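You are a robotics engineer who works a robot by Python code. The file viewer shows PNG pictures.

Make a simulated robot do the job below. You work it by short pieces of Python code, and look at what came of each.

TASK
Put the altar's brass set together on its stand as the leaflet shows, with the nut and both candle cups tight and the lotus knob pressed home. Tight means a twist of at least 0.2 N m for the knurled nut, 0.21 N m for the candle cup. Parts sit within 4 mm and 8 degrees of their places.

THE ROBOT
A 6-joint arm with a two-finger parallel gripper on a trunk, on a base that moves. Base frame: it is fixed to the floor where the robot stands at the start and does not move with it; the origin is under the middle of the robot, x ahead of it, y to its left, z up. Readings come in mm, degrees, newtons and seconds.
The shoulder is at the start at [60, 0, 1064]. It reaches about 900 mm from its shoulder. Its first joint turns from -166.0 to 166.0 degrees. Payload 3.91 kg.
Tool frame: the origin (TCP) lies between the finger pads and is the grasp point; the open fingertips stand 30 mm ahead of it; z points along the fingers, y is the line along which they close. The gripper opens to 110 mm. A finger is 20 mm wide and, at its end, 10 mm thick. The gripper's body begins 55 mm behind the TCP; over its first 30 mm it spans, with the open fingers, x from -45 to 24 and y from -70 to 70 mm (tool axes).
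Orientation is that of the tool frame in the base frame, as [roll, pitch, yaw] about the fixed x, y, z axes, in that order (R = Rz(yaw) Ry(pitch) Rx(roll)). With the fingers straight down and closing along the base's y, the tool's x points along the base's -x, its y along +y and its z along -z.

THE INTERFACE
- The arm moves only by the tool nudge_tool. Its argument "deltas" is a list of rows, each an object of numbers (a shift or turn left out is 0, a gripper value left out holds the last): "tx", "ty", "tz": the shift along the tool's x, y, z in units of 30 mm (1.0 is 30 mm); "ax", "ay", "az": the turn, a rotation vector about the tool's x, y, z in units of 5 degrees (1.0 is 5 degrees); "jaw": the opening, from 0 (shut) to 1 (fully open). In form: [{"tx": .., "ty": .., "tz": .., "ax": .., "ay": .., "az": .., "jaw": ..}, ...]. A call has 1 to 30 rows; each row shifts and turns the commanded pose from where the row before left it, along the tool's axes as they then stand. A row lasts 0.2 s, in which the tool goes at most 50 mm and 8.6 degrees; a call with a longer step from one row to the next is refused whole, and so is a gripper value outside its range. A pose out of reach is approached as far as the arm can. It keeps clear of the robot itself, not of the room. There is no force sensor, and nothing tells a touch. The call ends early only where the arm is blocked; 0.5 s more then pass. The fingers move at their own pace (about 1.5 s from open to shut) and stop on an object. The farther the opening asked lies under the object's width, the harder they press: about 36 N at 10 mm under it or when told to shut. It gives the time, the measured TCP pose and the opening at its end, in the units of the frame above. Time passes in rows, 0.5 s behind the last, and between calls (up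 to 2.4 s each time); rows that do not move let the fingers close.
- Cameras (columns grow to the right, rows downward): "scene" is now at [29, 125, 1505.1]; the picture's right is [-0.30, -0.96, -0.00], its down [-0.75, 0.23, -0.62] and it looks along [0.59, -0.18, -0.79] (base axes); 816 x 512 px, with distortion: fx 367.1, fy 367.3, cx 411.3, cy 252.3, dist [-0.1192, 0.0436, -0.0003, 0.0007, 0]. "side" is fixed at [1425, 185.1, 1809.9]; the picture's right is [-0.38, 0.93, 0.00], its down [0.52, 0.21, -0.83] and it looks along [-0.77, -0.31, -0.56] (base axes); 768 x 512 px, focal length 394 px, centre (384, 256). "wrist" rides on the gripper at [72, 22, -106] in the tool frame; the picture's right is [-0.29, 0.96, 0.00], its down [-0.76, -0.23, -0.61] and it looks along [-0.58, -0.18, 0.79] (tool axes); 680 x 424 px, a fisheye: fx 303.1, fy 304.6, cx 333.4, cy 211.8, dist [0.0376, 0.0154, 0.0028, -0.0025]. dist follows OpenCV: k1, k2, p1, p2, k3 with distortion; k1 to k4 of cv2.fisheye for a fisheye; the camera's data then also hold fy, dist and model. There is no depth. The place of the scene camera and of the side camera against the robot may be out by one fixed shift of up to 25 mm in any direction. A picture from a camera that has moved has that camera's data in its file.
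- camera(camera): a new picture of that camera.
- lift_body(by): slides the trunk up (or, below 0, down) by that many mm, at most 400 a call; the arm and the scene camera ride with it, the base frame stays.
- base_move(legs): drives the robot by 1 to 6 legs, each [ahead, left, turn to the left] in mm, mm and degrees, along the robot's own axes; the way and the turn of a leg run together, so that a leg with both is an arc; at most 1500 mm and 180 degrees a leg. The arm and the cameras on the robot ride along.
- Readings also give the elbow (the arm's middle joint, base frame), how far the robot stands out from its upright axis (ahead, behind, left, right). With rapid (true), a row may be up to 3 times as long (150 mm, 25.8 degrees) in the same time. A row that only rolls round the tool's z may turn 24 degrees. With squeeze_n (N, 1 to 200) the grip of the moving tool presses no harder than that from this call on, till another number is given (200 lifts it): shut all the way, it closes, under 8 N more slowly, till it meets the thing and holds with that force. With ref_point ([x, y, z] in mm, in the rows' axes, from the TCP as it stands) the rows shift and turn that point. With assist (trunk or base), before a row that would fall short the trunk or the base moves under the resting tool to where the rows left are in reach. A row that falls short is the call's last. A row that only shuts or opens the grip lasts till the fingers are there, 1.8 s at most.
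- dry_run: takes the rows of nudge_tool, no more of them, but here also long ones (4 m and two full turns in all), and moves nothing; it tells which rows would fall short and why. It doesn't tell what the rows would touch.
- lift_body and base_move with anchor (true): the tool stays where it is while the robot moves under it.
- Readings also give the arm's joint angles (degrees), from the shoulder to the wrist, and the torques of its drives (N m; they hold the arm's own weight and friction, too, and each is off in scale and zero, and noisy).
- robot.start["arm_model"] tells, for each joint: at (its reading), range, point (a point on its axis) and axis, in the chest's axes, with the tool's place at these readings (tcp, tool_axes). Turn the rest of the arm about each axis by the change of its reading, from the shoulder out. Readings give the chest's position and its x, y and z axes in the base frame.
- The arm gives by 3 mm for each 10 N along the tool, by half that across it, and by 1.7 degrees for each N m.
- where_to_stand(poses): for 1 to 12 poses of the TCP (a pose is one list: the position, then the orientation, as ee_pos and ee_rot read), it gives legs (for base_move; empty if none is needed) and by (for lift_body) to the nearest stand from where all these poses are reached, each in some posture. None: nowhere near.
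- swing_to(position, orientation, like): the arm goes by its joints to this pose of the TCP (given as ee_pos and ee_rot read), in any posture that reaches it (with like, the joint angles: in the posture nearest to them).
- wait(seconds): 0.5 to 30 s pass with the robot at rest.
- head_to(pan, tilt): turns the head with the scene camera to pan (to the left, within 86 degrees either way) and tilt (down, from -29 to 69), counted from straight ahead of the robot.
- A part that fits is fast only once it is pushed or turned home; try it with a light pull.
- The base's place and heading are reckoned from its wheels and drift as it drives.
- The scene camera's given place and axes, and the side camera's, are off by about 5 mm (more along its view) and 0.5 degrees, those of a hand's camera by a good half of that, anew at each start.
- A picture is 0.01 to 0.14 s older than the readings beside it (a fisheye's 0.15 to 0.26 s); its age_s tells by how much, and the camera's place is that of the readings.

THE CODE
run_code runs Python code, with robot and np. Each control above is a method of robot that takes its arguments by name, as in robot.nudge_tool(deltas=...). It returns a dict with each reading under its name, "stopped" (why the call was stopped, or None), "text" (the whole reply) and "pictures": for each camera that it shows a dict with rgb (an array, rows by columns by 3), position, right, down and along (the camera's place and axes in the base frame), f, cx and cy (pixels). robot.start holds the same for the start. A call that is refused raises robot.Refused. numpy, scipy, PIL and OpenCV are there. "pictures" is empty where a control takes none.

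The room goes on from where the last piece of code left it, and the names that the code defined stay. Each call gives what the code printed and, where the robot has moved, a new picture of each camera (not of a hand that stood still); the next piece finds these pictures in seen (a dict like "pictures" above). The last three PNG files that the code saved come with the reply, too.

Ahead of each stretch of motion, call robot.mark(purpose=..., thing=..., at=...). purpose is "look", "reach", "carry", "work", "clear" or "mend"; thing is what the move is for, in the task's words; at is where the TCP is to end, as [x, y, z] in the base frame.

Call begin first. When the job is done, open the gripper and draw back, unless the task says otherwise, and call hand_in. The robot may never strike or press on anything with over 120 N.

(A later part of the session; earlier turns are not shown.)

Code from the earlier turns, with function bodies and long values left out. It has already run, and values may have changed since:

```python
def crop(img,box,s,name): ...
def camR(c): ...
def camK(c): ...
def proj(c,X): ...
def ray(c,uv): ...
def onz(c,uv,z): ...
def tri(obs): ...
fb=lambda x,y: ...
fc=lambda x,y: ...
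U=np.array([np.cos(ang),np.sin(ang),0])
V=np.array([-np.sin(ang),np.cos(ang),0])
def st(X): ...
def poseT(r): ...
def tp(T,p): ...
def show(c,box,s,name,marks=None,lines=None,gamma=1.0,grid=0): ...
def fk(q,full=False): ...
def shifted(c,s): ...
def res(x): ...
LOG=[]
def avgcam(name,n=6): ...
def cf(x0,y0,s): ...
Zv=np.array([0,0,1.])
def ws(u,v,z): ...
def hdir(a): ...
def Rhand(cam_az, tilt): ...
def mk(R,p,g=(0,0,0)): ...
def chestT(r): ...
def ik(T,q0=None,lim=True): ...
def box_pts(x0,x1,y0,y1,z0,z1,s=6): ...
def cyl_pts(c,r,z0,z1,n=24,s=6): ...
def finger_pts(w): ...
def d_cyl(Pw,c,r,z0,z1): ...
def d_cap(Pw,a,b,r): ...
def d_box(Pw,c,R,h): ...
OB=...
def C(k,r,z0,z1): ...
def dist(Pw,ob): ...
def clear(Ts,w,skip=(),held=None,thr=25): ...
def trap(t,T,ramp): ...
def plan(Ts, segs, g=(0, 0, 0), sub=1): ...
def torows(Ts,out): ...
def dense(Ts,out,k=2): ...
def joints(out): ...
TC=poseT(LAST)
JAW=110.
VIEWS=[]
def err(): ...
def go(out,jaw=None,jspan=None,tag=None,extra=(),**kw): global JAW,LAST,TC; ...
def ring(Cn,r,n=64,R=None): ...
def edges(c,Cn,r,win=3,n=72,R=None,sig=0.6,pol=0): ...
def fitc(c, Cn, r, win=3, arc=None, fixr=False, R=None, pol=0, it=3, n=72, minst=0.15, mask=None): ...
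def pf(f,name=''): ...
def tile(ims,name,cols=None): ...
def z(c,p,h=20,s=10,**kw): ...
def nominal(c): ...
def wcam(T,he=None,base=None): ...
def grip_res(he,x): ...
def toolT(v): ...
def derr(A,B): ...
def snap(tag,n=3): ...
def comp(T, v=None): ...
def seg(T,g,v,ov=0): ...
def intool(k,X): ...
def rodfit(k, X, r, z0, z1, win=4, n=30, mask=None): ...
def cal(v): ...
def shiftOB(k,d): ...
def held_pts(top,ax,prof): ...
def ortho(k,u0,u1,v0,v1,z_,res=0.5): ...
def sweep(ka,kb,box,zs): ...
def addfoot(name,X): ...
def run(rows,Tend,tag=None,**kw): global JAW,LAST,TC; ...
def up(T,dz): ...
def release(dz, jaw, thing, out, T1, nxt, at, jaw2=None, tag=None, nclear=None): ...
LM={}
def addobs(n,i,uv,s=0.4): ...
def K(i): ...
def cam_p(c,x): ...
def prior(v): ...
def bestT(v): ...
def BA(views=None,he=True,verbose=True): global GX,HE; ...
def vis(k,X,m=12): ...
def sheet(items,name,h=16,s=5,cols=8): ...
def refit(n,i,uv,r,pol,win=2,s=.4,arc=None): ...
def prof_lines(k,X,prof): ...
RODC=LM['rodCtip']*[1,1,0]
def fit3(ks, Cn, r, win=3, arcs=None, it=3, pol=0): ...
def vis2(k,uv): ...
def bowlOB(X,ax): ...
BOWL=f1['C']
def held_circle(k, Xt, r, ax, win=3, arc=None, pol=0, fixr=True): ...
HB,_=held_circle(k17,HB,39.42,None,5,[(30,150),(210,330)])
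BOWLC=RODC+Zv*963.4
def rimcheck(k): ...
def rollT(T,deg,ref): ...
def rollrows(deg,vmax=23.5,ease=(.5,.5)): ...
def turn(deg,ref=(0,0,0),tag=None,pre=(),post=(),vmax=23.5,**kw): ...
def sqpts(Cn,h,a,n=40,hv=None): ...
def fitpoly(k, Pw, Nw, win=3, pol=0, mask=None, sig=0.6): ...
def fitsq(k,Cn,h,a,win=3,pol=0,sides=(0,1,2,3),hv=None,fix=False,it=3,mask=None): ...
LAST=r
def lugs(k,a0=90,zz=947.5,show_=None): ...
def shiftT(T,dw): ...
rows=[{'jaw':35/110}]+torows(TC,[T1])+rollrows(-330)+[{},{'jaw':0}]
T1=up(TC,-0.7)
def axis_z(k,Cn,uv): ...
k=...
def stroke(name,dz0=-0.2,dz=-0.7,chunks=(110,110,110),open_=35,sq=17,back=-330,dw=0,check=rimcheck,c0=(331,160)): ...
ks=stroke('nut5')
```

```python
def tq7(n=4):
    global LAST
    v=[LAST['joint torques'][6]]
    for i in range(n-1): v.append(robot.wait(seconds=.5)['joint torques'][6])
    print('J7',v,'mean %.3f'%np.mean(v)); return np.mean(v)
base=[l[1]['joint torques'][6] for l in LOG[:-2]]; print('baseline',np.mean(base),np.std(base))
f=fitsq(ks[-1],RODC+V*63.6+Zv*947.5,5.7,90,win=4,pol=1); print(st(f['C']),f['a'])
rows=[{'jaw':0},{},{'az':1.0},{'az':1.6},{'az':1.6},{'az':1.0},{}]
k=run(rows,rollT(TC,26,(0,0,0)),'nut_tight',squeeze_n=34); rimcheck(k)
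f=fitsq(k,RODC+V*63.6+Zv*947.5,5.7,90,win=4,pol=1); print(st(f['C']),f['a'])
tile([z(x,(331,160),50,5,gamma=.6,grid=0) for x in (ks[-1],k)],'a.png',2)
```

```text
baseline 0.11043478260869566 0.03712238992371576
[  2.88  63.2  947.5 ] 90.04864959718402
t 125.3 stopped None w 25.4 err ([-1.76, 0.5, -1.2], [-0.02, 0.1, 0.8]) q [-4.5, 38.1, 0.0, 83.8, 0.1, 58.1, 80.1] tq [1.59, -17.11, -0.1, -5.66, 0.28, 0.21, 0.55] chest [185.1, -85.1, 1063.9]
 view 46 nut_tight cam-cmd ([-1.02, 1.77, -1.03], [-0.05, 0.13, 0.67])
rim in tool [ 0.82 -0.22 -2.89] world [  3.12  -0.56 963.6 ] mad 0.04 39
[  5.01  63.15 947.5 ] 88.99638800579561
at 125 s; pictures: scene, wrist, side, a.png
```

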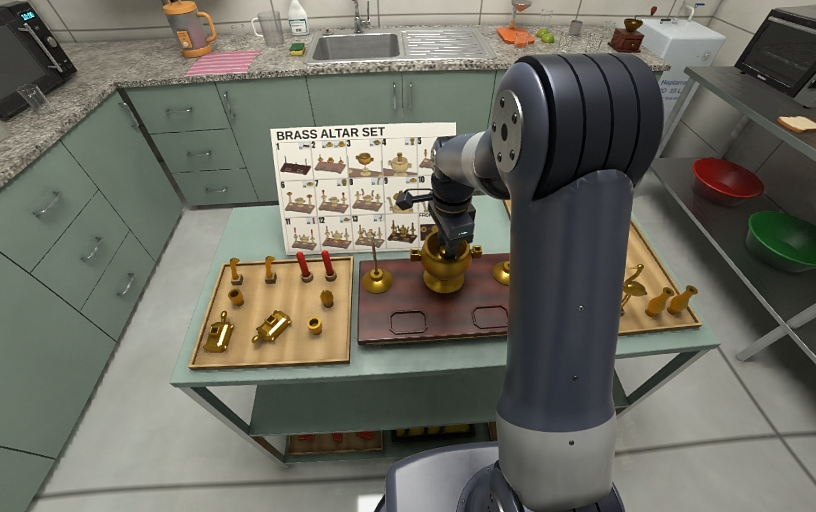

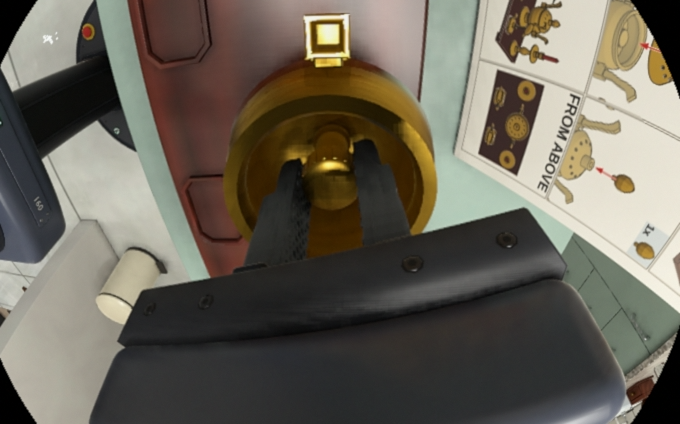

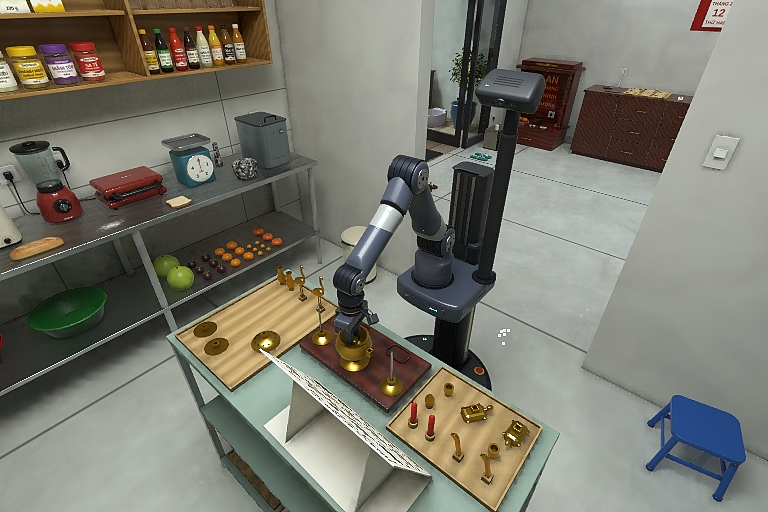

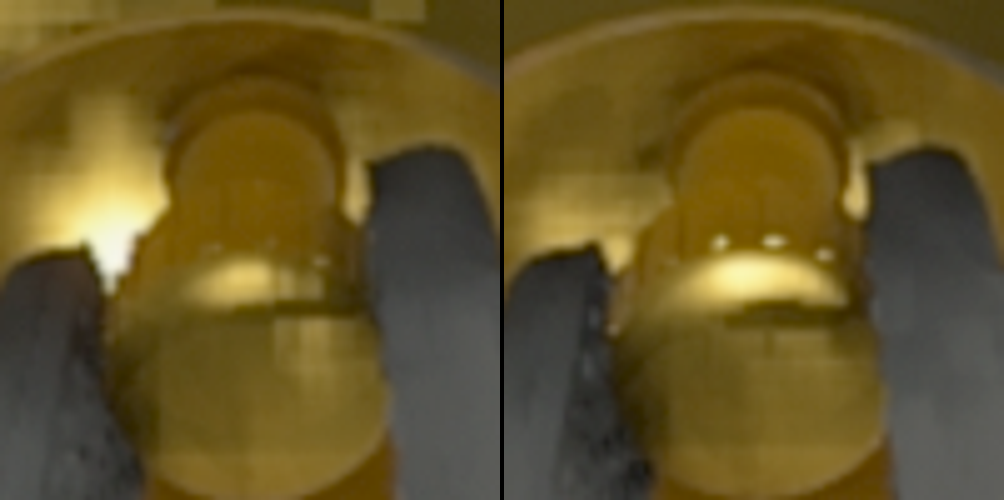

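```python
for i in range(24,47): VIEWS[i]['contact']=i>=25
S2=LM['stem2']
f=fitc(K(6),LM['stem2'],12.3,win=3);pf(f); f=fitc(K(6),LM['stem1'],12.3,win=3);pf(f)
pr=[(0,12.3),(4,12.3),(20,8.5),(50,15),(72,10.5),(80,11)]
tile([z(K(17),(597,32),62,5.4,lines=prof_lines(K(17),S2,pr)),z(K(17),(597,32),62,5.4),z(K(1),(90,170),45,7.4,lines=prof_lines(K(1),LM['stem1'],pr)),z(K(16),(550,36),45,7.4,lines=prof_lines(K(16),S2,pr))],'a.png',2)
```

```text
uv [473.27, 85.62] st [-109.43, -454.34, 908.41] r 12.02 mad 0.05 n 70
 uv [371.23, 56.94] st [-108.88, -509.0, 907.95] r 12.00 mad 0.05 n 68
at 125 s; pictures: a.png
```

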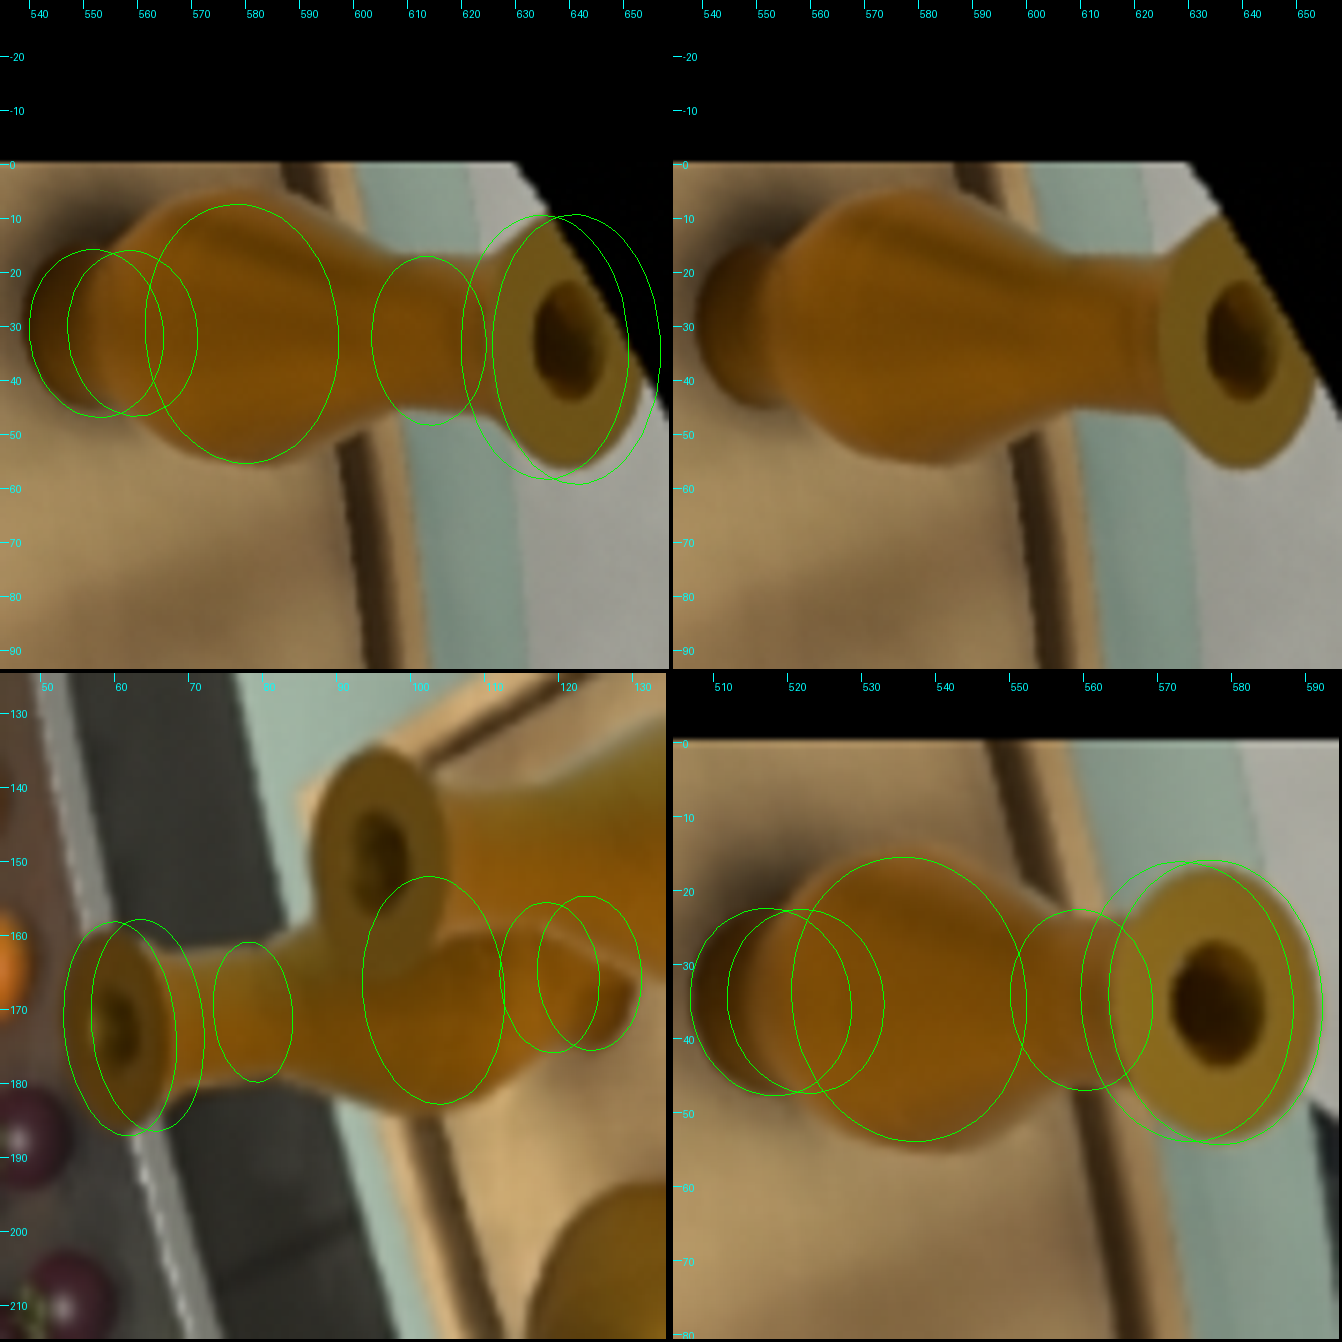

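```python
def halfwidth(k,X,hs,r0,win=5):
    out=[]
    for h,r in zip(hs,r0):
        f=rodfit(k,X,r,X[2]-h-1,X[2]-h+1,win=win,n=3); out.append((h,round(f['r'],1),round(f['off'],1)))
    return out
for i,n in((17,'stem2'),(2,'stem2'),(16,'stem2')):
    try: print(i,halfwidth(K(i),LM[n],[14,18,22,26,30,34,38,42,46,50,54,58],[8,8,8.5,10,11.5,13,14.3,15.5,16,16,16,15],win=4))
    except Exception as e: print(e)
pr=[(0,12),(24,8),(30,10),(36,12),(42,14.3),(48,16)]
tile([z(K(17),(597,32),62,9,lines=prof_lines(K(17),S2+U*.6,pr),grid=0).crop((0,200,1116,900))],'a.png')
```

```text
17 [(14, np.float64(7.8), np.float64(0.8)), (18, np.float64(7.7), np.float64(0.8)), (22, np.float64(7.8), np.float64(0.8)), (26, np.float64(8.5), np.float64(0.4)), (30, np.float64(10.7), np.float64(0.4)), (34, np.float64(12.4), np.float64(1.4)), (38, np.float64(14.5), np.float64(1.0)), (42, np.float64(14.3), np.float64(-0.2)), (46, np.float64(15.7), np.float64(0.8)), (50, np.float64(15.6), np.float64(0.6)), (54, np.float64(15.4), np.float64(0.6)), (58, np.float64(15.1), np.float64(0.5))]
2 [(14, np.float64(7.9), np.float64(-0.0)), (18, np.float64(8.0), np.float64(0.0)), (22, np.float64(8.1), np.float64(-0.1)), (26, np.float64(8.8), np.float64(0.8)), (30, np.float64(11.0), np.float64(0.2)), (34, np.float64(13.7), np.float64(-0.8)), (38, np.float64(15.3), np.float64(-0.6)), (42, np.float64(14.6), np.float64(1.4)), (46, np.float64(16.3), np.float64(-0.1)), (50, np.float64(15.6), np.float64(-0.7)), (54, np.float64(16.1), np.float64(-1.1)), (58, np.float64(14.8), np.float64(-0.7))]
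16 [(14, np.float64(7.7), np.float64(-0.0)), (18, np.float64(8.0), np.float64(-0.2)), (22, np.float64(7.8), np.float64(-0.3)), (26, np.float64(9.8), np.float64(1.0)), (30, np.float64(11.0), np.float64(-1.2)), (34, np.float64(12.8), np.float64(-1.0)), (38, np.float64(13.9), np.float64(-1.3)), (42, np.float64(15.1), np.float64(-0.6)), (46, np.float64(15.5), np.float64(-0.3)), (50, np.float64(15.4), np.float64(-0.3)), (54, np.float64(15.3), np.float64(-0.3)), (58, np.float64(14.7), np.float64(-0.4))]
at 125 s; pictures: a.png
```

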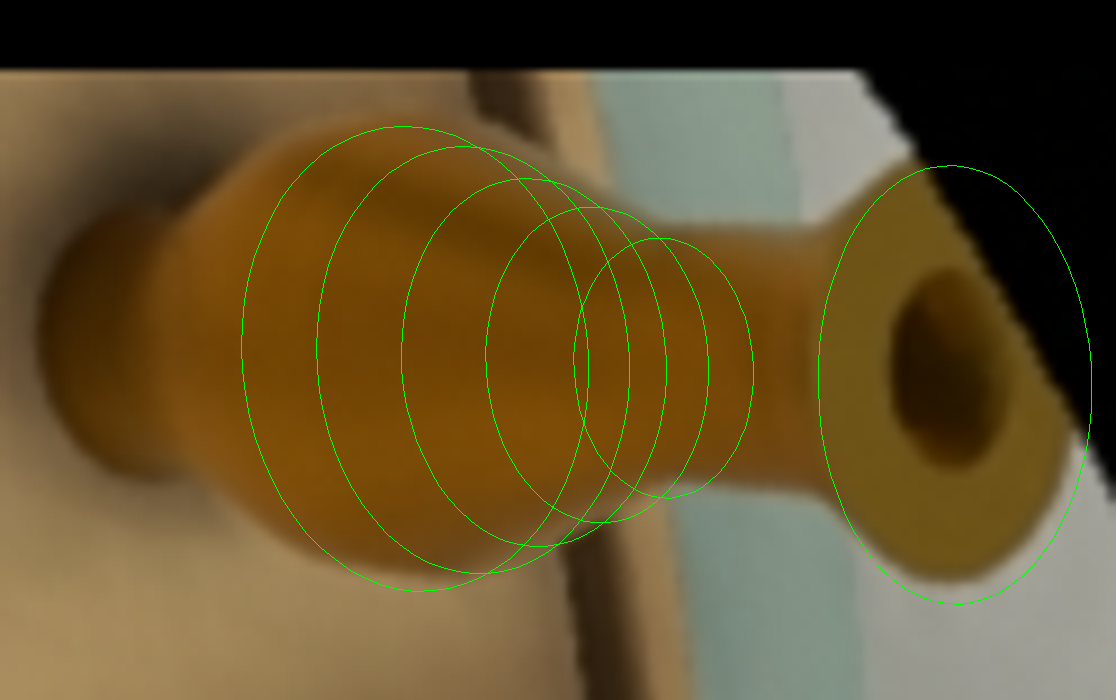

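```python
def d_tube(Pw,c,r0,r1,z0,z1):
    rr=np.hypot(Pw[:,0]-c[0],Pw[:,1]-c[1]); dr=np.maximum(r0-rr,rr-r1); dz=np.maximum(z0-Pw[:,2],Pw[:,2]-z1)
    return np.where((dr>0)|(dz>0),np.hypot(np.maximum(dr,0),np.maximum(dz,0)),np.maximum(dr,dz))
def dist(Pw,ob): return min({'cyl':d_cyl,'cap':d_cap,'box':d_box,'tube':d_tube}[o[0]](Pw,*o[1:]).min() for o in ob)
OB['bowlC']=[('tube',o[1],39.4,*o[2:]) if o[0]=='cyl' else o for o in OB['bowlC']]; OB['nutC']=[('cyl',RODC,14,900,950)]
RODR=LM['rodRtip']*[1,1,0];RODL=LM['rodLtip']*[1,1,0]
def stemOB(X): return [('cyl',X,12,X[2]-80,X[2]),('cyl',X,16,X[2]-65,X[2]-40)]
for n in('stem1','stem2'): OB[n]=stemOB(LM[n])
def go(out,jaw=None,jspan=None,tag=None,extra=None,**kw):
    rows=torows(TC,out)
    if jaw is not None:
        a,b=jspan if jspan else (0,len(rows))
        for i,x in enumerate(rows):
            if i>=a: x['jaw']=float(np.clip((JAW+(jaw-JAW)*min(1,(i+1-a)/(b-a)))/110,0,1))
    rows+=list(extra) if extra is not None else ([{}] if tag else [])
    return run(rows,out[-1],tag,**kw)
def release(dz,jaw,thing,out,T1,nxt,at,jaw2=None,tag=None,nclear=None):
    rows=(torows(TC,[T1]) if dz else [])+[{'jaw':jaw/110}]
    robot.mark(purpose='clear',thing=thing,at=T1[:3,3].tolist())
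    run(rows,T1,squeeze_n=200)
    robot.mark(purpose='reach',thing=nxt,at=[float(x) for x in at])
    return go(out,jaw=jaw2,jspan=(nclear or 3,len(out)-1) if jaw2 is not None else None,tag=tag)
HS=np.array([0,0,-3.8]); RST=Rhand(100,0)
T1=TC.copy();p1=tp(T1,HS)[0]; S2=LM['stem2']
out=plan(T1,[(p1+Zv*90,None,38,0),(S2+Zv*145+U*10+V*10,RST,46,2.3),(S2+Zv*52,None,35,2.8)],HS)
wl=np.r_[[36]*6,np.linspace(36,44,2*len(out)-6)]
print(len(out),clear(dense(T1,out),wl,thr=40),joints(out)); print(clear(mk(RST,S2,HS),44,thr=40))
```

```text
18 {('fing', 'rodC'): (21.4, 0), ('fing', 'pedC'): (38.5, 0), ('fing', 'bowlC'): (3.3, 1), ('fing', 'nutC'): (3.6, 0), ('fing', 'rodR'): (23.8, 13), ('fing', 'crane1'): (28.3, 19), ('fing', 'crane2'): (24.6, 23), ('fing', 'stem2'): (20.8, 35), ('fing', 'stem1'): (38.8, 35)} ('qmin', array([-4.46, 28.04,  0.  , 62.89,  0.06, 59.37, 30.85]), 'qmax', array([49.46, 48.54,  0.  , 82.89,  0.08, 75.17, 80.78]), 'end', array([49.46, 48.54,  0.  , 65.8 ,  0.08, 65.66, 30.85]), 'step', array([5.59, 3.33, 0.  , 4.76, 0.04, 4.77, 5.21]))
{('fing', 'stem1'): (30.7, 0), ('fing', 'stem2'): (8.7, 0), ('fing', 'crane2'): (26.8, 0), ('body', 'crane2'): (36.2, 0), ('cam', 'crane2'): (8.7, 0)}
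at 125 s; pictures: none, as the robot has not moved
```

```python
RST=Rhand(140,0)
out=plan(T1,[(p1+Zv*92,None,38,0),(S2+Zv*147+U*10+V*10,RST,46,2.0),(S2+Zv*52,None,35,2.8)],HS)
wl=np.r_[[35]*6,np.linspace(35,44,2*len(out)-6)]
cl=clear(dense(T1,out),wl,thr=30);print(len(out),cl); cl2=clear(mk(RST,S2,HS),44,thr=40);print(cl2)
assert cl[('fing','bowlC')][0]>3 and cl2.get(('cam','crane2'),(99,))[0]>18
k=release(0,35,'knurled nut',out,T1,'candlestick stem',mk(RST,S2,HS)[:3,3],jaw2=44,tag='stem2_pre',nclear=4)
f1=fitc(k,S2,12,win=4);pf(f1,'top');f2=fitc(k,S2,5.1,win=4);pf(f2,'hole');f3=fitc(k,S2-Zv*80,11,win=3,arc=[(210,330)],fixr=True);pf(f3,'base'); print(st(S2))
tile([z(k,proj(k,S2-Zv*30)[0],50,9,lines=[f1['line'],f2['line'],f3['line']])],'a.png')
```

```text
18 {('fing', 'rodC'): (21.1, 0), ('fing', 'bowlC'): (3.7, 0), ('fing', 'nutC'): (3.1, 0), ('fing', 'rodR'): (25.5, 14), ('fing', 'crane2'): (10.4, 35), ('fing', 'stem1'): (24.2, 35), ('fing', 'stem2'): (20.8, 35)}
{('fing', 'stem1'): (13.2, 0), ('fing', 'stem2'): (8.7, 0), ('fing', 'crane2'): (5.2, 0), ('body', 'crane2'): (26.6, 0)}
t 125.8 stopped None w 35.6 err ([-1.92, 0.34, -1.4], [0.05, 0.22, 0.2]) q [-4.6, 38.1, 0.0, 83.8, 0.1, 58.2, 80.7] tq [0.34, -16.36, -0.01, -6.36, 0.17, 0.06, 0.14] chest [185.0, -85.2, 1064.0]
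t 130.6 stopped None w 43.3 err ([1.85, -0.01, -0.71], [-0.23, 0.19, 0.3]) q [49.2, 48.4, 0.0, 66.1, -0.3, 65.5, -9.0] tq [0.68, -20.04, 0.13, -6.5, 0.16, -0.08, 0.13] chest [185.7, -86.1, 1063.1]
 view 47 stem2_pre cam-cmd ([0.5, 1.3, -1.46], [-0.33, 0.15, 0.21])
top uv [330.05, 147.35] st [-110.24, -453.64, 908.41] r 11.76 mad 0.06 n 72
hole uv [330.06, 147.94] st [-110.04, -453.94, 908.41] r 5.15 mad 0.13 n 70
base uv [331.22, 104.2] st [-110.45, -453.96, 828.41] r 11.00 mad 0.07 n 21
[-109.43 -454.27  908.41]
at 131 s; pictures: scene, wrist, side, a.png
```

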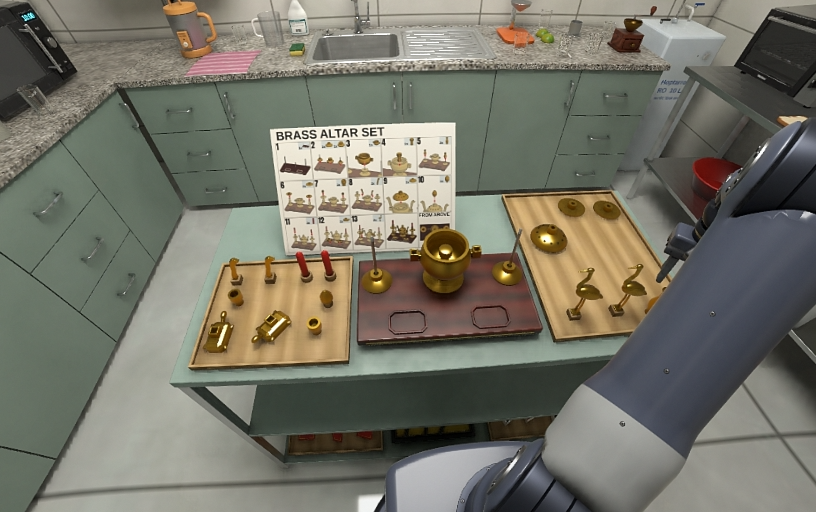

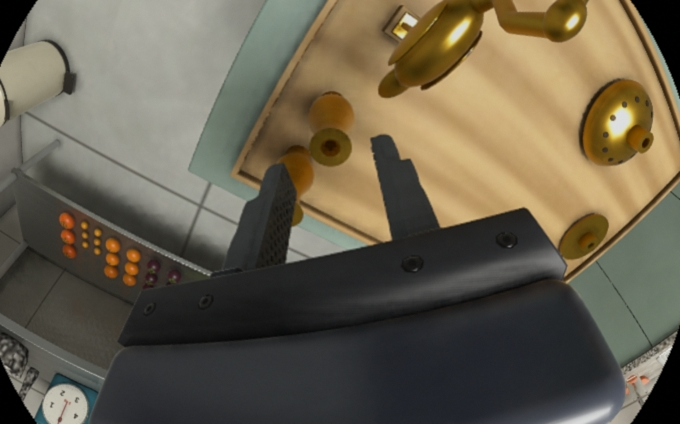

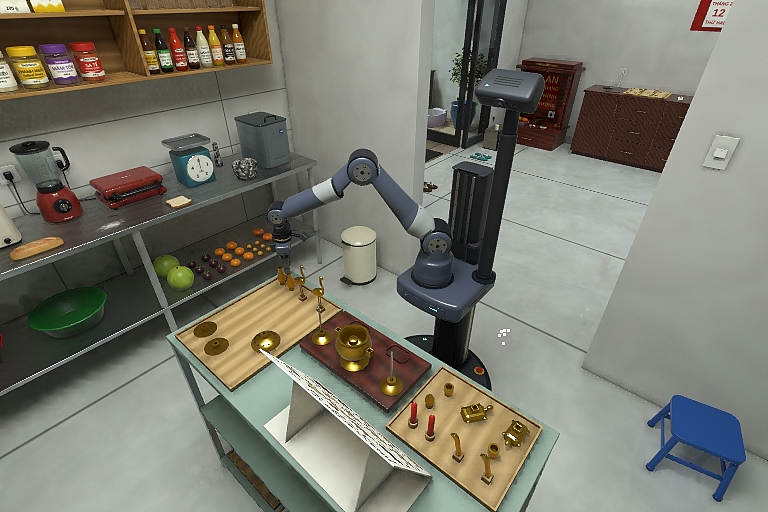

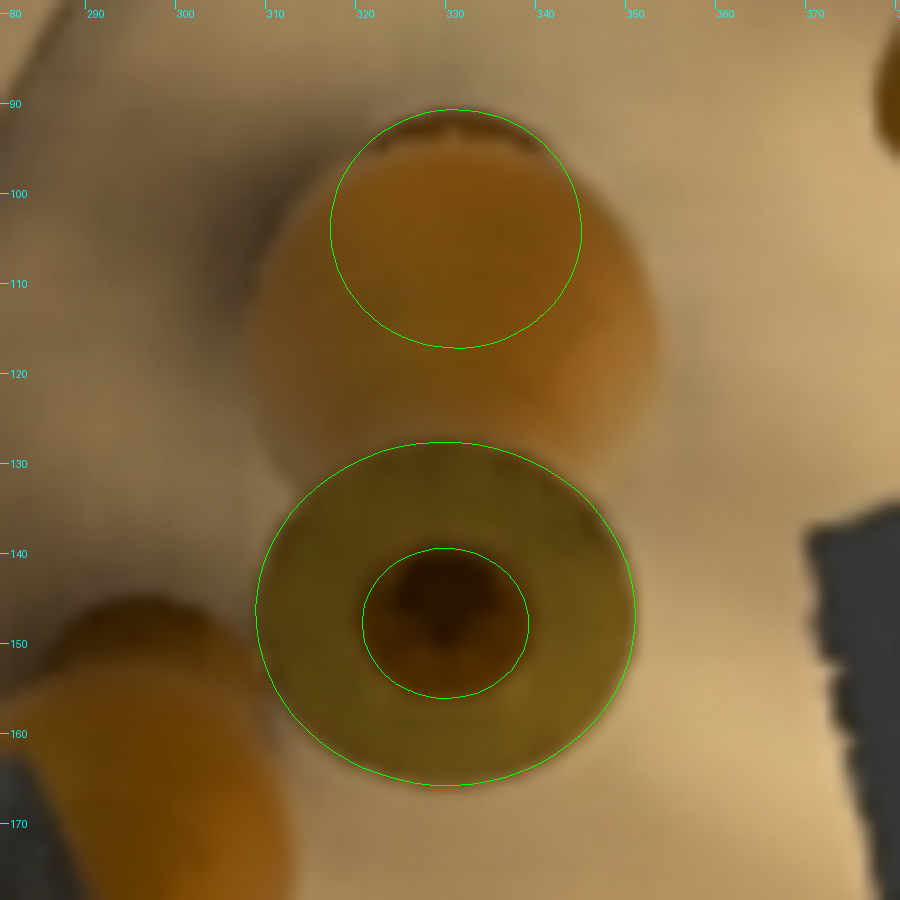

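```python
k47=K(47)
X,e=tri([(k47,(389,87)),(K(6),(526,131)),(K(16),(568,98))]); print('tail',st(X),e)
OB['crane2'].append(('cap',X,X+V*10,7)); OB['crane2'][0]=('cap',OB['crane2'][0][1],X+V*26,15)
off=k47['T'][:3,3]-TC[:3,3]; Sx=(f1['C']+f2['C'])/2
Tg=mk(RST,Sx-off*0.8,HS); print(clear(Tg,35,thr=30))
out=plan(TC,[seg(Tg,HS,22)],HS)
print(clear(dense(TC,out),35,thr=30))
```

```text
tail [-100.48 -410.95  894.54] [1.5, 1.8, 1.5]
{('fing', 'stem1'): (15.9, 0), ('fing', 'stem2'): (5.1, 0), ('fing', 'crane2'): (5.4, 0), ('body', 'crane2'): (25.5, 0)}
{('fing', 'stem1'): (15.9, 9), ('fing', 'stem2'): (5.1, 9), ('fing', 'crane2'): (5.4, 9), ('body', 'crane2'): (25.5, 9)}
at 131 s; pictures: none, as the robot has not moved
```

```python
for az in(120,125,130): print(az,clear(mk(Rhand(az,0),Sx,HS),35,thr=30))
RST=Rhand(127,0); Tg=mk(RST,Sx-off*0.8,HS)
out=plan(TC,[seg(Tg,HS,20)],HS)
cl=clear(dense(TC,out),np.r_[43,40,37,[35]*(2*len(out)-3)],thr=30);print(cl)
assert min(v[0] for v in cl.values())>4.5
k=go(out,jaw=35,jspan=(0,1),extra=[{},{'jaw':0}],tag='stem2_grip')
def stem_in_hand(k,name='a.png',zt=None):
    top=tp(k['T'],HS)[0]
    if zt is not None: top[2]=zt
    f1=fitc(k,top,11.8,win=4,arc=[(40,140),(215,320)]);f2=fitc(k,top,5.1,win=4);f3=fitc(k,top-Zv*80,11,win=4,arc=[(225,315)],fixr=True);f4=fitc(k,top-Zv*52,15.6,win=4,arc=[(170,230),(310,10)],fixr=True)
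    for f,n in((f1,'top'),(f2,'hole'),(f4,'belly'),(f3,'base')): print(n,intool(k,f['C']),'r %.2f mad %.2f n %d'%(f['r'],f['mad'],f['n']),f['uv'].round(1))
    tile([z(k,proj(k,top-Zv*30)[0],65,7,lines=[f1['line'],f2['line'],f3['line'],f4['line']])],name); return [intool(k,f['C']) for f in(f1,f2,f4,f3)]
IH=stem_in_hand(k,zt=908.3)
```

```text
120 {('fing', 'stem1'): (23.5, 0), ('fing', 'stem2'): (5.2, 0), ('fing', 'crane2'): (15.4, 0), ('cam', 'crane2'): (17.7, 0)}
125 {('fing', 'stem1'): (21.2, 0), ('fing', 'stem2'): (5.2, 0), ('fing', 'crane2'): (13.2, 0), ('cam', 'crane2'): (23.3, 0)}
130 {('fing', 'stem1'): (19.1, 0), ('fing', 'stem2'): (5.3, 0), ('fing', 'crane2'): (10.4, 0), ('cam', 'crane2'): (29.6, 0)}
{('fing', 'stem1'): (19.4, 4), ('fing', 'stem2'): (4.8, 11), ('fing', 'crane2'): (10.7, 6), ('cam', 'crane2'): (26.3, 11)}
t 132.8 stopped None w 22.9 err ([0.04, 0.48, -0.08], [0.22, 0.04, 0.4]) q [49.5, 52.6, 0.0, 68.2, 0.0, 59.2, 3.5] tq [0.5, -20.28, 0.11, -6.07, 0.25, -0.01, 0.09] chest [185.7, -86.2, 1063.0]
 view 48 stem2_grip cam-cmd ([0.73, 0.0, 1.02], [-0.09, 0.02, 0.35])
top [-0.49  0.05 -3.  ] r 11.64 mad 0.05 n 36 [331.  204.7]
hole [-0.63  0.07 -3.  ] r 5.39 mad 0.09 n 65 [331.1 204.9]
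belly [ 0.23 -0.14 49.  ] r 15.60 mad 0.08 n 24 [331. 149.]
base [-1.   -0.25 77.  ] r 11.00 mad 0.06 n 17 [331.8 131.9]
at 133 s; pictures: scene, wrist, side, a.png
```

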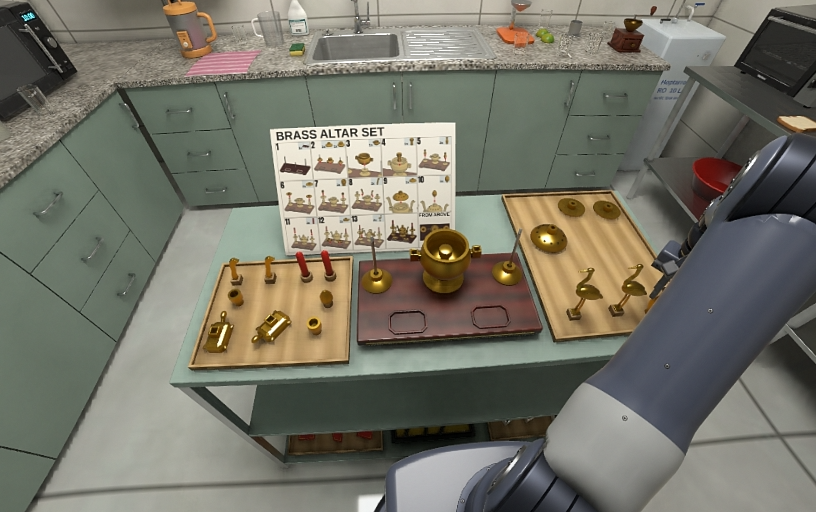

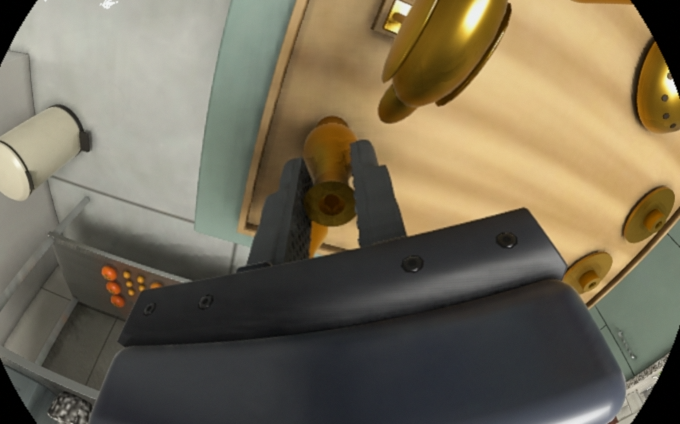

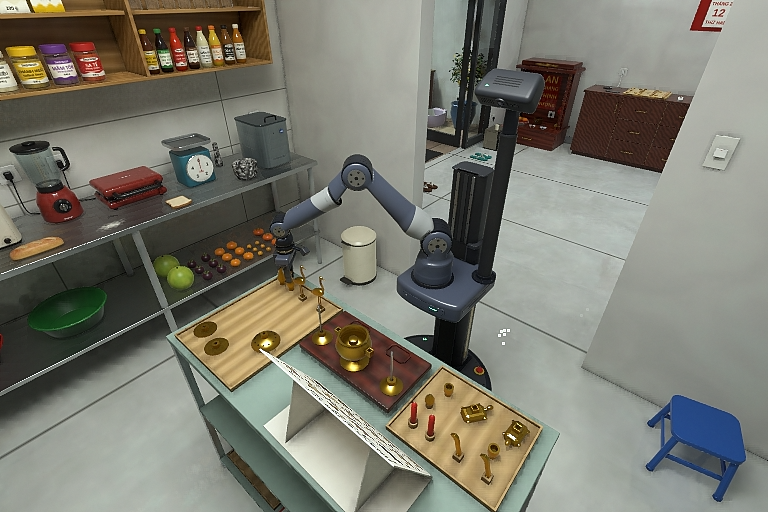

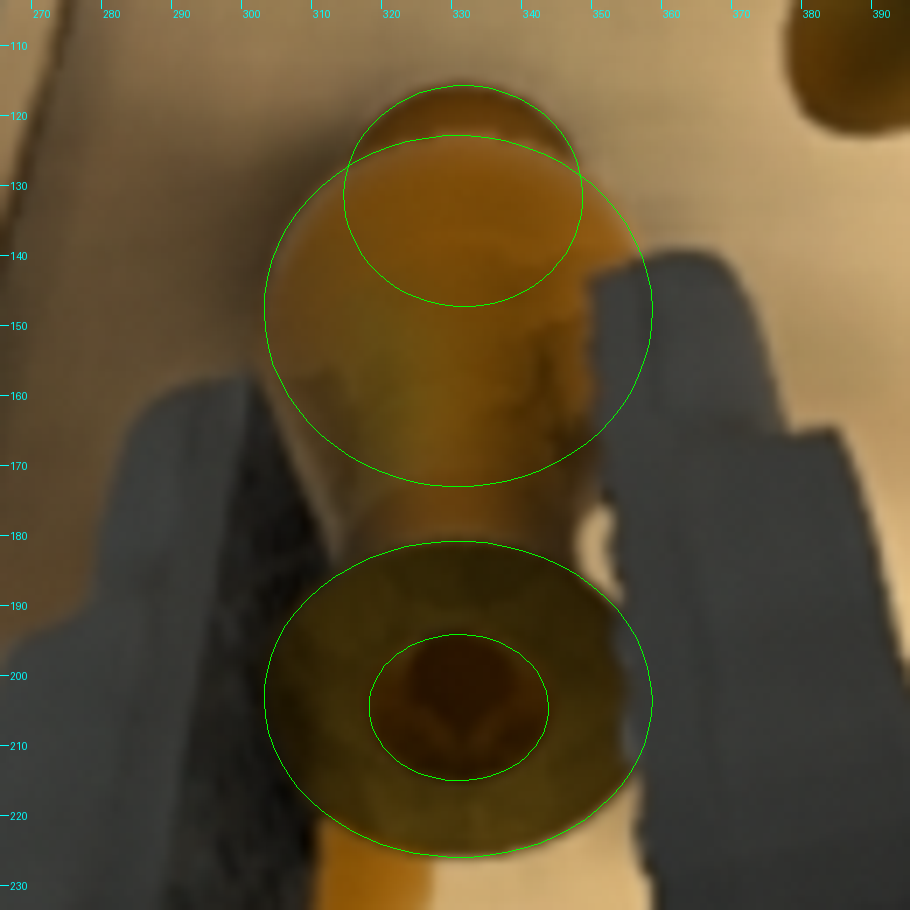

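```python
SB=np.array([-0.7,-0.1,77.]); STEMP=held_pts(SB-[0,0,80],np.array([0,0,-1.]),[(0,12),(20,8),(36,12),(48,16),(58,15),(70,11),(80,11),(80,4)])
del OB['stem2']
p0=tp(TC,SB)[0]
out=plan(TC,[(p0+Zv*188+U*15,None,42,0),(RODR+Zv*1014,None,44,3.0),(RODR+Zv*1003,None,10,1.2)],SB)
cl=clear(dense(TC,out),23,held=STEMP,thr=30);print(len(out),cl)
assert min(v[0] for kk,v in cl.items() if kk[1].startswith('crane'))>14
robot.mark(purpose='carry',thing='candlestick stem',at=mk(RST,RODR+Zv*884.3,SB)[:3,3].tolist())
k=go(out,tag='stem2_above')
IH=stem_in_hand(k,'a.png')
def rod_check(k,ROD,zfoot=884.3,name='b.png',z0=900,z1=945,bot=None):
    ff=fitc(k,ROD+Zv*zfoot,13.2,win=4,arc=[(130,50)]);pf(ff,'foot top')
    f=rodfit(k,ROD,3,z0,z1,win=3);print('rod off %.2f r %.2f'%(f['off'],f['r']),f['sd'],'map',st(ROD))
    tile([z(k,proj(k,ROD+Zv*950)[0],55,7,lines=[ff['line'],(proj(k,ring(ROD+Zv*995.5,3)),1)],marks=f['e'][::5])],name); return ff,f
ff,f=rod_check(k,RODR); print('stem bottom',st(tp(k['T'],IH[3])[0]))
```

```text
15 {('fing', 'stem1'): (23.3, 1), ('fing', 'crane2'): (14.3, 0), ('cam', 'crane2'): (28.3, 0), ('held', 'table'): (4.8, 0), ('held', 'stem1'): (23.0, 1), ('held', 'crane2'): (21.1, 3), ('held', 'rodR'): (6.0, 29)}
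t 136.4 stopped None w 22.8 err ([-1.1, 1.65, -1.6], [0.16, 0.12, 0.4]) q [12.8, 30.8, 0.0, 72.7, 0.0, 76.6, 40.2] tq [0.86, -16.39, -0.04, -8.23, 0.19, 0.01, 0.06] chest [185.5, -85.3, 1063.1]
 view 49 stem2_above cam-cmd ([-1.9, 2.22, 0.13], [-0.13, 0.06, 0.34])
top [ 0.03  0.46 -3.8 ] r 11.50 mad 0.05 n 34 [331.5 204.6]
hole [-0.15  0.26 -3.8 ] r 5.35 mad 0.09 n 69 [331.2 205.1]
belly [-0.12 -0.14 48.2 ] r 15.60 mad 0.30 n 20 [331.2 150.2]
base [-0.86 -0.15 76.2 ] r 11.00 mad 0.07 n 16 [331.8 132.2]
foot top uv [332.0, 87.15] st [2.8, -147.13, 884.3] r 13.46 mad 0.10 n 56
rod off -1.17 r 2.39 [0.29088140474854185, 0.10945543189795777] map [   3.7  -146.75    0.  ]
stem bottom [   3.28 -146.41 1003.87]
at 136 s; pictures: scene, wrist, side, a.png, b.png
```

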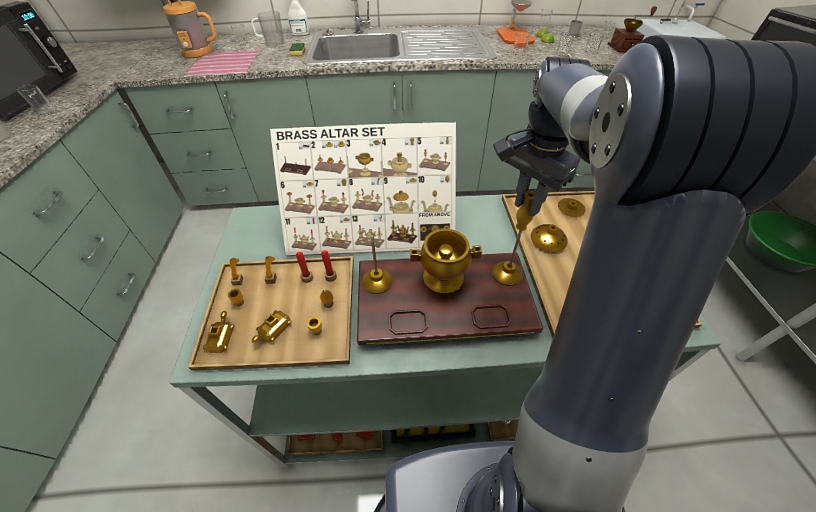

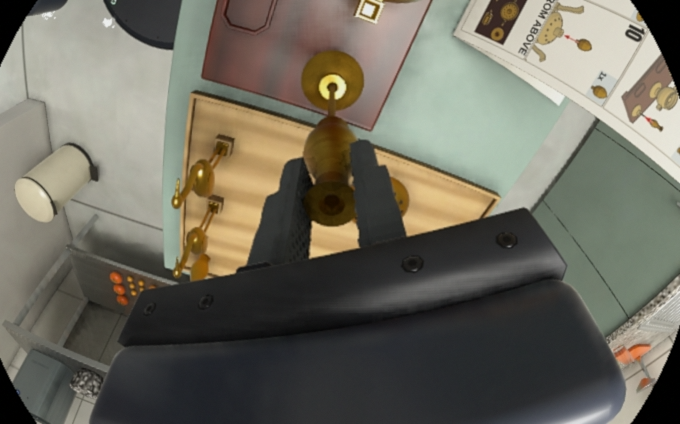

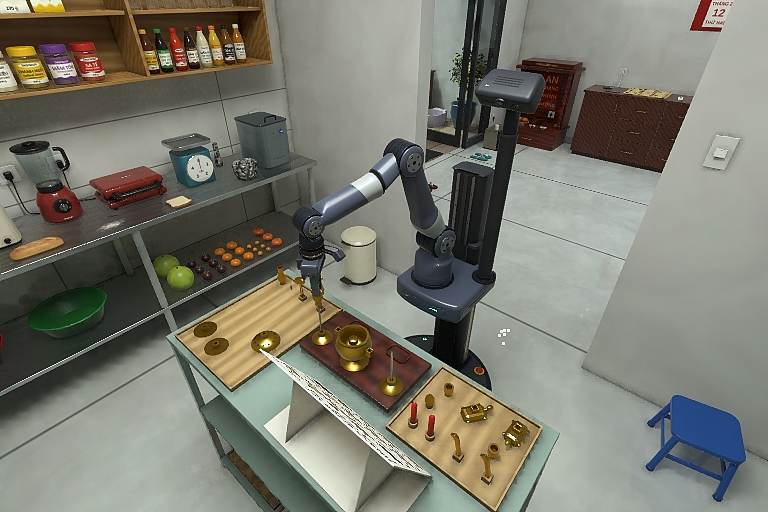

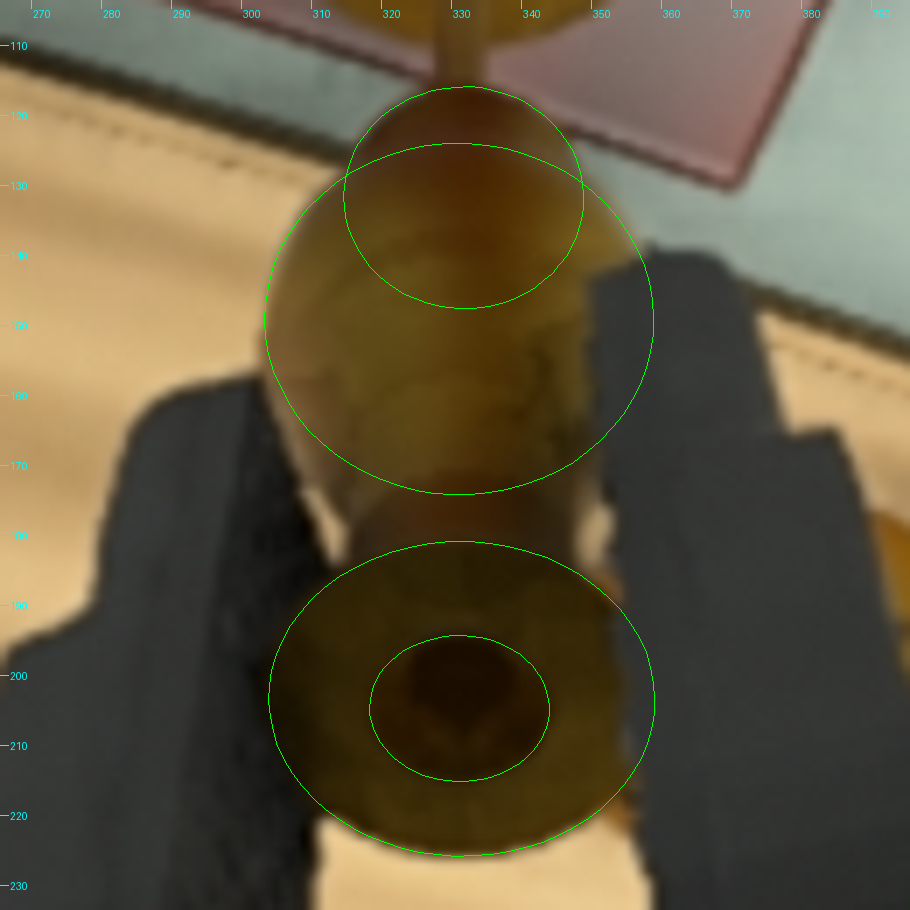

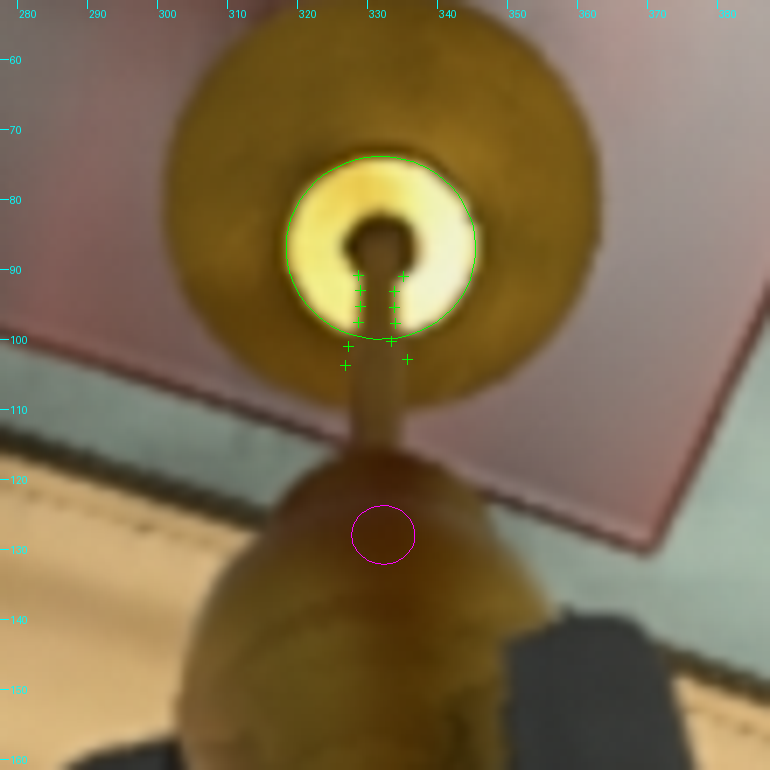

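```python
def gfeat(q):
    T,Pj=fk(np.array(q),True); e,w,t=Pj[3],Pj[5],T[:3,3]; s=Pj[1]; h=np.array([np.cos(np.radians(-q[0])),np.sin(np.radians(-q[0])),0])
    return np.array([(e-s)@h,(w-e)@h,(t-w)@h])/1000,(t-s)@h/1000
free=[l[1] for j,l in enumerate(LOG) if l[1]['width']>28 and not(52<l[1]['width']<55) and not(90<l[1]['width']<93)]
A=np.array([np.r_[gfeat(r['joint angles'])[0],1] for r in free]); b=np.array([r['joint torques'][1] for r in free]); GC=np.linalg.lstsq(A,b,rcond=None)[0]; print(GC,np.std(A@GC-b),len(b))
def fz(r=None):
    r=LAST if r is None else r; g,L=gfeat(r['joint angles']); return round(float((r['joint torques'][1]-np.r_[g,1]@GC)/L),1)
print([fz(l[1]) for l in LOG])
def slide_on(g,dxy,z_in,z_end,tag,v_in=6,v=28,fmax=6):
    p=tp(TC,g)[0]+dxy; p0=p*[1,1,0]; f0=fz()
    go(plan(TC,[(p-Zv*1.0,None,4,0),(p0+Zv*z_in,None,v_in,0.9)],g),extra=[]); print('Fz',f0,fz())
    if fz()-f0>fmax: print('JAM'); return snap(tag+'_jam')
    k=go(plan(TC,[(p0+Zv*(z_end+7),None,v,0),(p0+Zv*z_end,None,5,1.5)],g),tag=tag); print('Fz',fz()); return k
k=slide_on(SB,U*-0.5+V*-0.65,986,883.5,'stem2_down')
```

```text
[-53.76 -24.94  -6.23   0.9 ] 0.1631220511027351 11
[-0.1, -0.1, -2.6, -0.3, 12.7, 0.1, 0.3, 0.6, -1.8, 0.8, 4.1, -0.2, -0.1, 1.9, -4.1, -4.4, -1.3, 0.0, 0.4, 0.5, -6.1, -4.9, -4.6, 2.5, -0.3, -0.5, -0.4, -0.8, 1.4, -2.1, -1.8, 7.2, 6.2, 5.2, 1.7, 3.5, 2.7, 3.1, 2.9, 3.6, 0.1, -0.6, 0.9, -0.3, 0.2, -0.1, 3.7, -1.6, -1.0, 0.6, -0.1, 0.4, -1.4]
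t 137.8 stopped None w 22.8 err ([0.08, 0.84, -0.6], [0.16, 0.12, 0.4]) q [12.9, 31.5, 0.0, 74.3, 0.0, 74.2, 40.1] tq [0.29, -16.59, -0.06, -7.82, 0.16, -0.1, 0.14] chest [185.5, -85.3, 1063.1]
Fz -1.4 -1.6
t 139.7 stopped None w 22.8 err ([-0.23, 0.85, 1.0], [0.16, 0.12, 0.4]) q [12.8, 39.3, 0.0, 81.5, 0.0, 59.3, 40.2] tq [0.35, -15.08, 0.13, -4.96, 0.36, -0.24, 0.08] chest [185.2, -85.3, 1063.3]
 view 50 stem2_down cam-cmd ([-2.03, 1.41, 1.39], [-0.21, 0.17, 0.26])
Fz 4.1
at 140 s; pictures: scene, wrist, side
```

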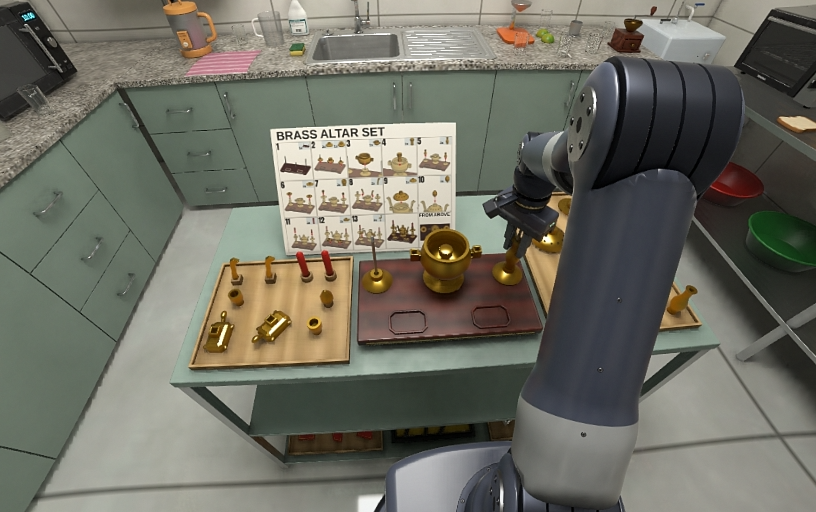

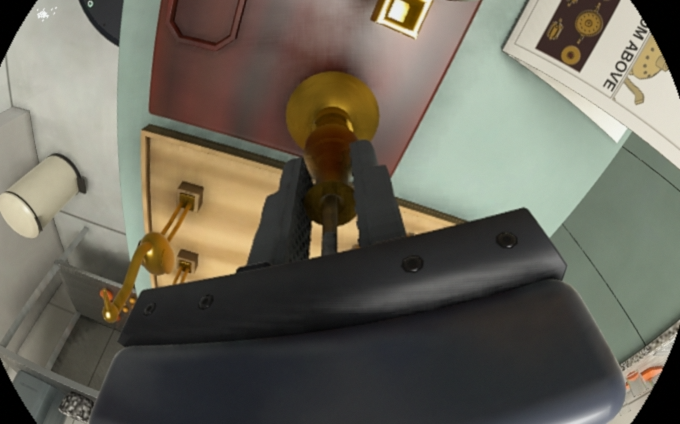

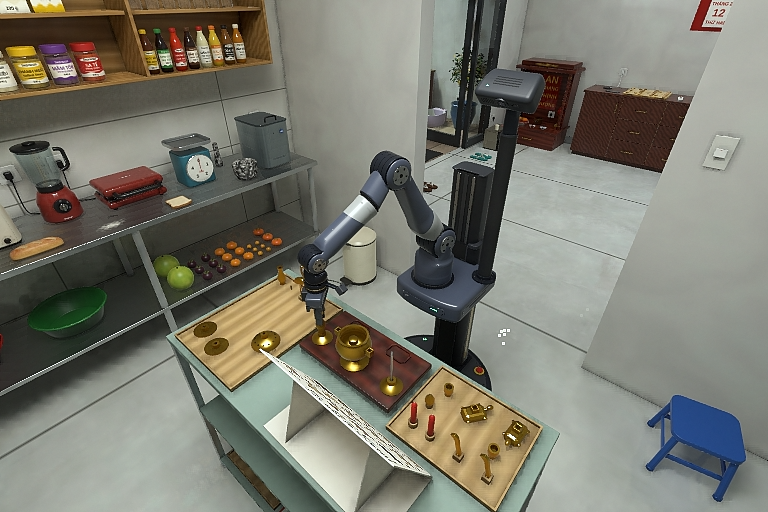

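```python
OB['stemR']=stemOB(RODR+Zv*964.3); S1p=LM['stem1']
T1=TC.copy();p1=tp(T1,HS)[0]
out=plan(T1,[(p1+Zv*86,None,38,0),(S1p+Zv*140+U*8+V*10,None,46,2.0),(S1p+Zv*35,None,38,3.0),(S1p,None,16,2.2)],HS)
cl=clear(dense(T1,out),40,thr=30);print(len(out),cl)
assert min(v[0] for v in cl.values())>5
robot.mark(purpose='clear',thing='candlestick stem',at=T1[:3,3].tolist()); run([{'jaw':40/110}],T1)
robot.mark(purpose='reach',thing='candlestick stem',at=out[-1][:3,3].tolist())
k=go(out,extra=[{},{'jaw':0}],tag='stem1_grip')
IH=stem_in_hand(k,zt=908.1)
```

```text
18 {('fing', 'rodR'): (10.8, 6), ('fing', 'stemR'): (7.3, 0), ('body', 'rodR'): (22.5, 0), ('fing', 'crane2'): (24.5, 16), ('fing', 'stem1'): (7.4, 35)}
t 140.5 stopped None w 40.0 err ([-1.11, 1.61, -1.8], [0.08, 0.06, 0.4]) q [12.8, 39.4, 0.0, 81.7, -0.1, 59.0, 40.2] tq [0.82, -17.34, 0.24, -5.81, 0.21, -0.03, 0.08] chest [185.5, -85.3, 1063.1]
t 145.1 stopped None w 22.8 err ([0.76, 0.61, -0.45], [-0.12, 0.16, 0.3]) q [52.8, 58.8, 0.0, 55.9, -0.2, 65.4, 0.3] tq [-0.57, -22.22, -0.06, -6.37, 0.56, -0.03, 0.12] chest [184.5, -86.9, 1063.4]
 view 51 stem1_grip cam-cmd ([1.06, 1.28, 1.2], [-0.2, 0.21, 0.34])
top [ 0.43  0.05 -3.38] r 11.64 mad 0.08 n 36 [330.3 203.5]
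hole [ 0.24 -0.05 -3.38] r 5.32 mad 0.06 n 66 [330.2 203.9]
belly [ 0.96 -0.71 48.63] r 15.60 mad 0.14 n 24 [329.6 148.5]
base [ 0.34 -0.2  76.63] r 11.00 mad 0.07 n 17 [331.2 130.3]
at 145 s; pictures: scene, wrist, side, a.png
```

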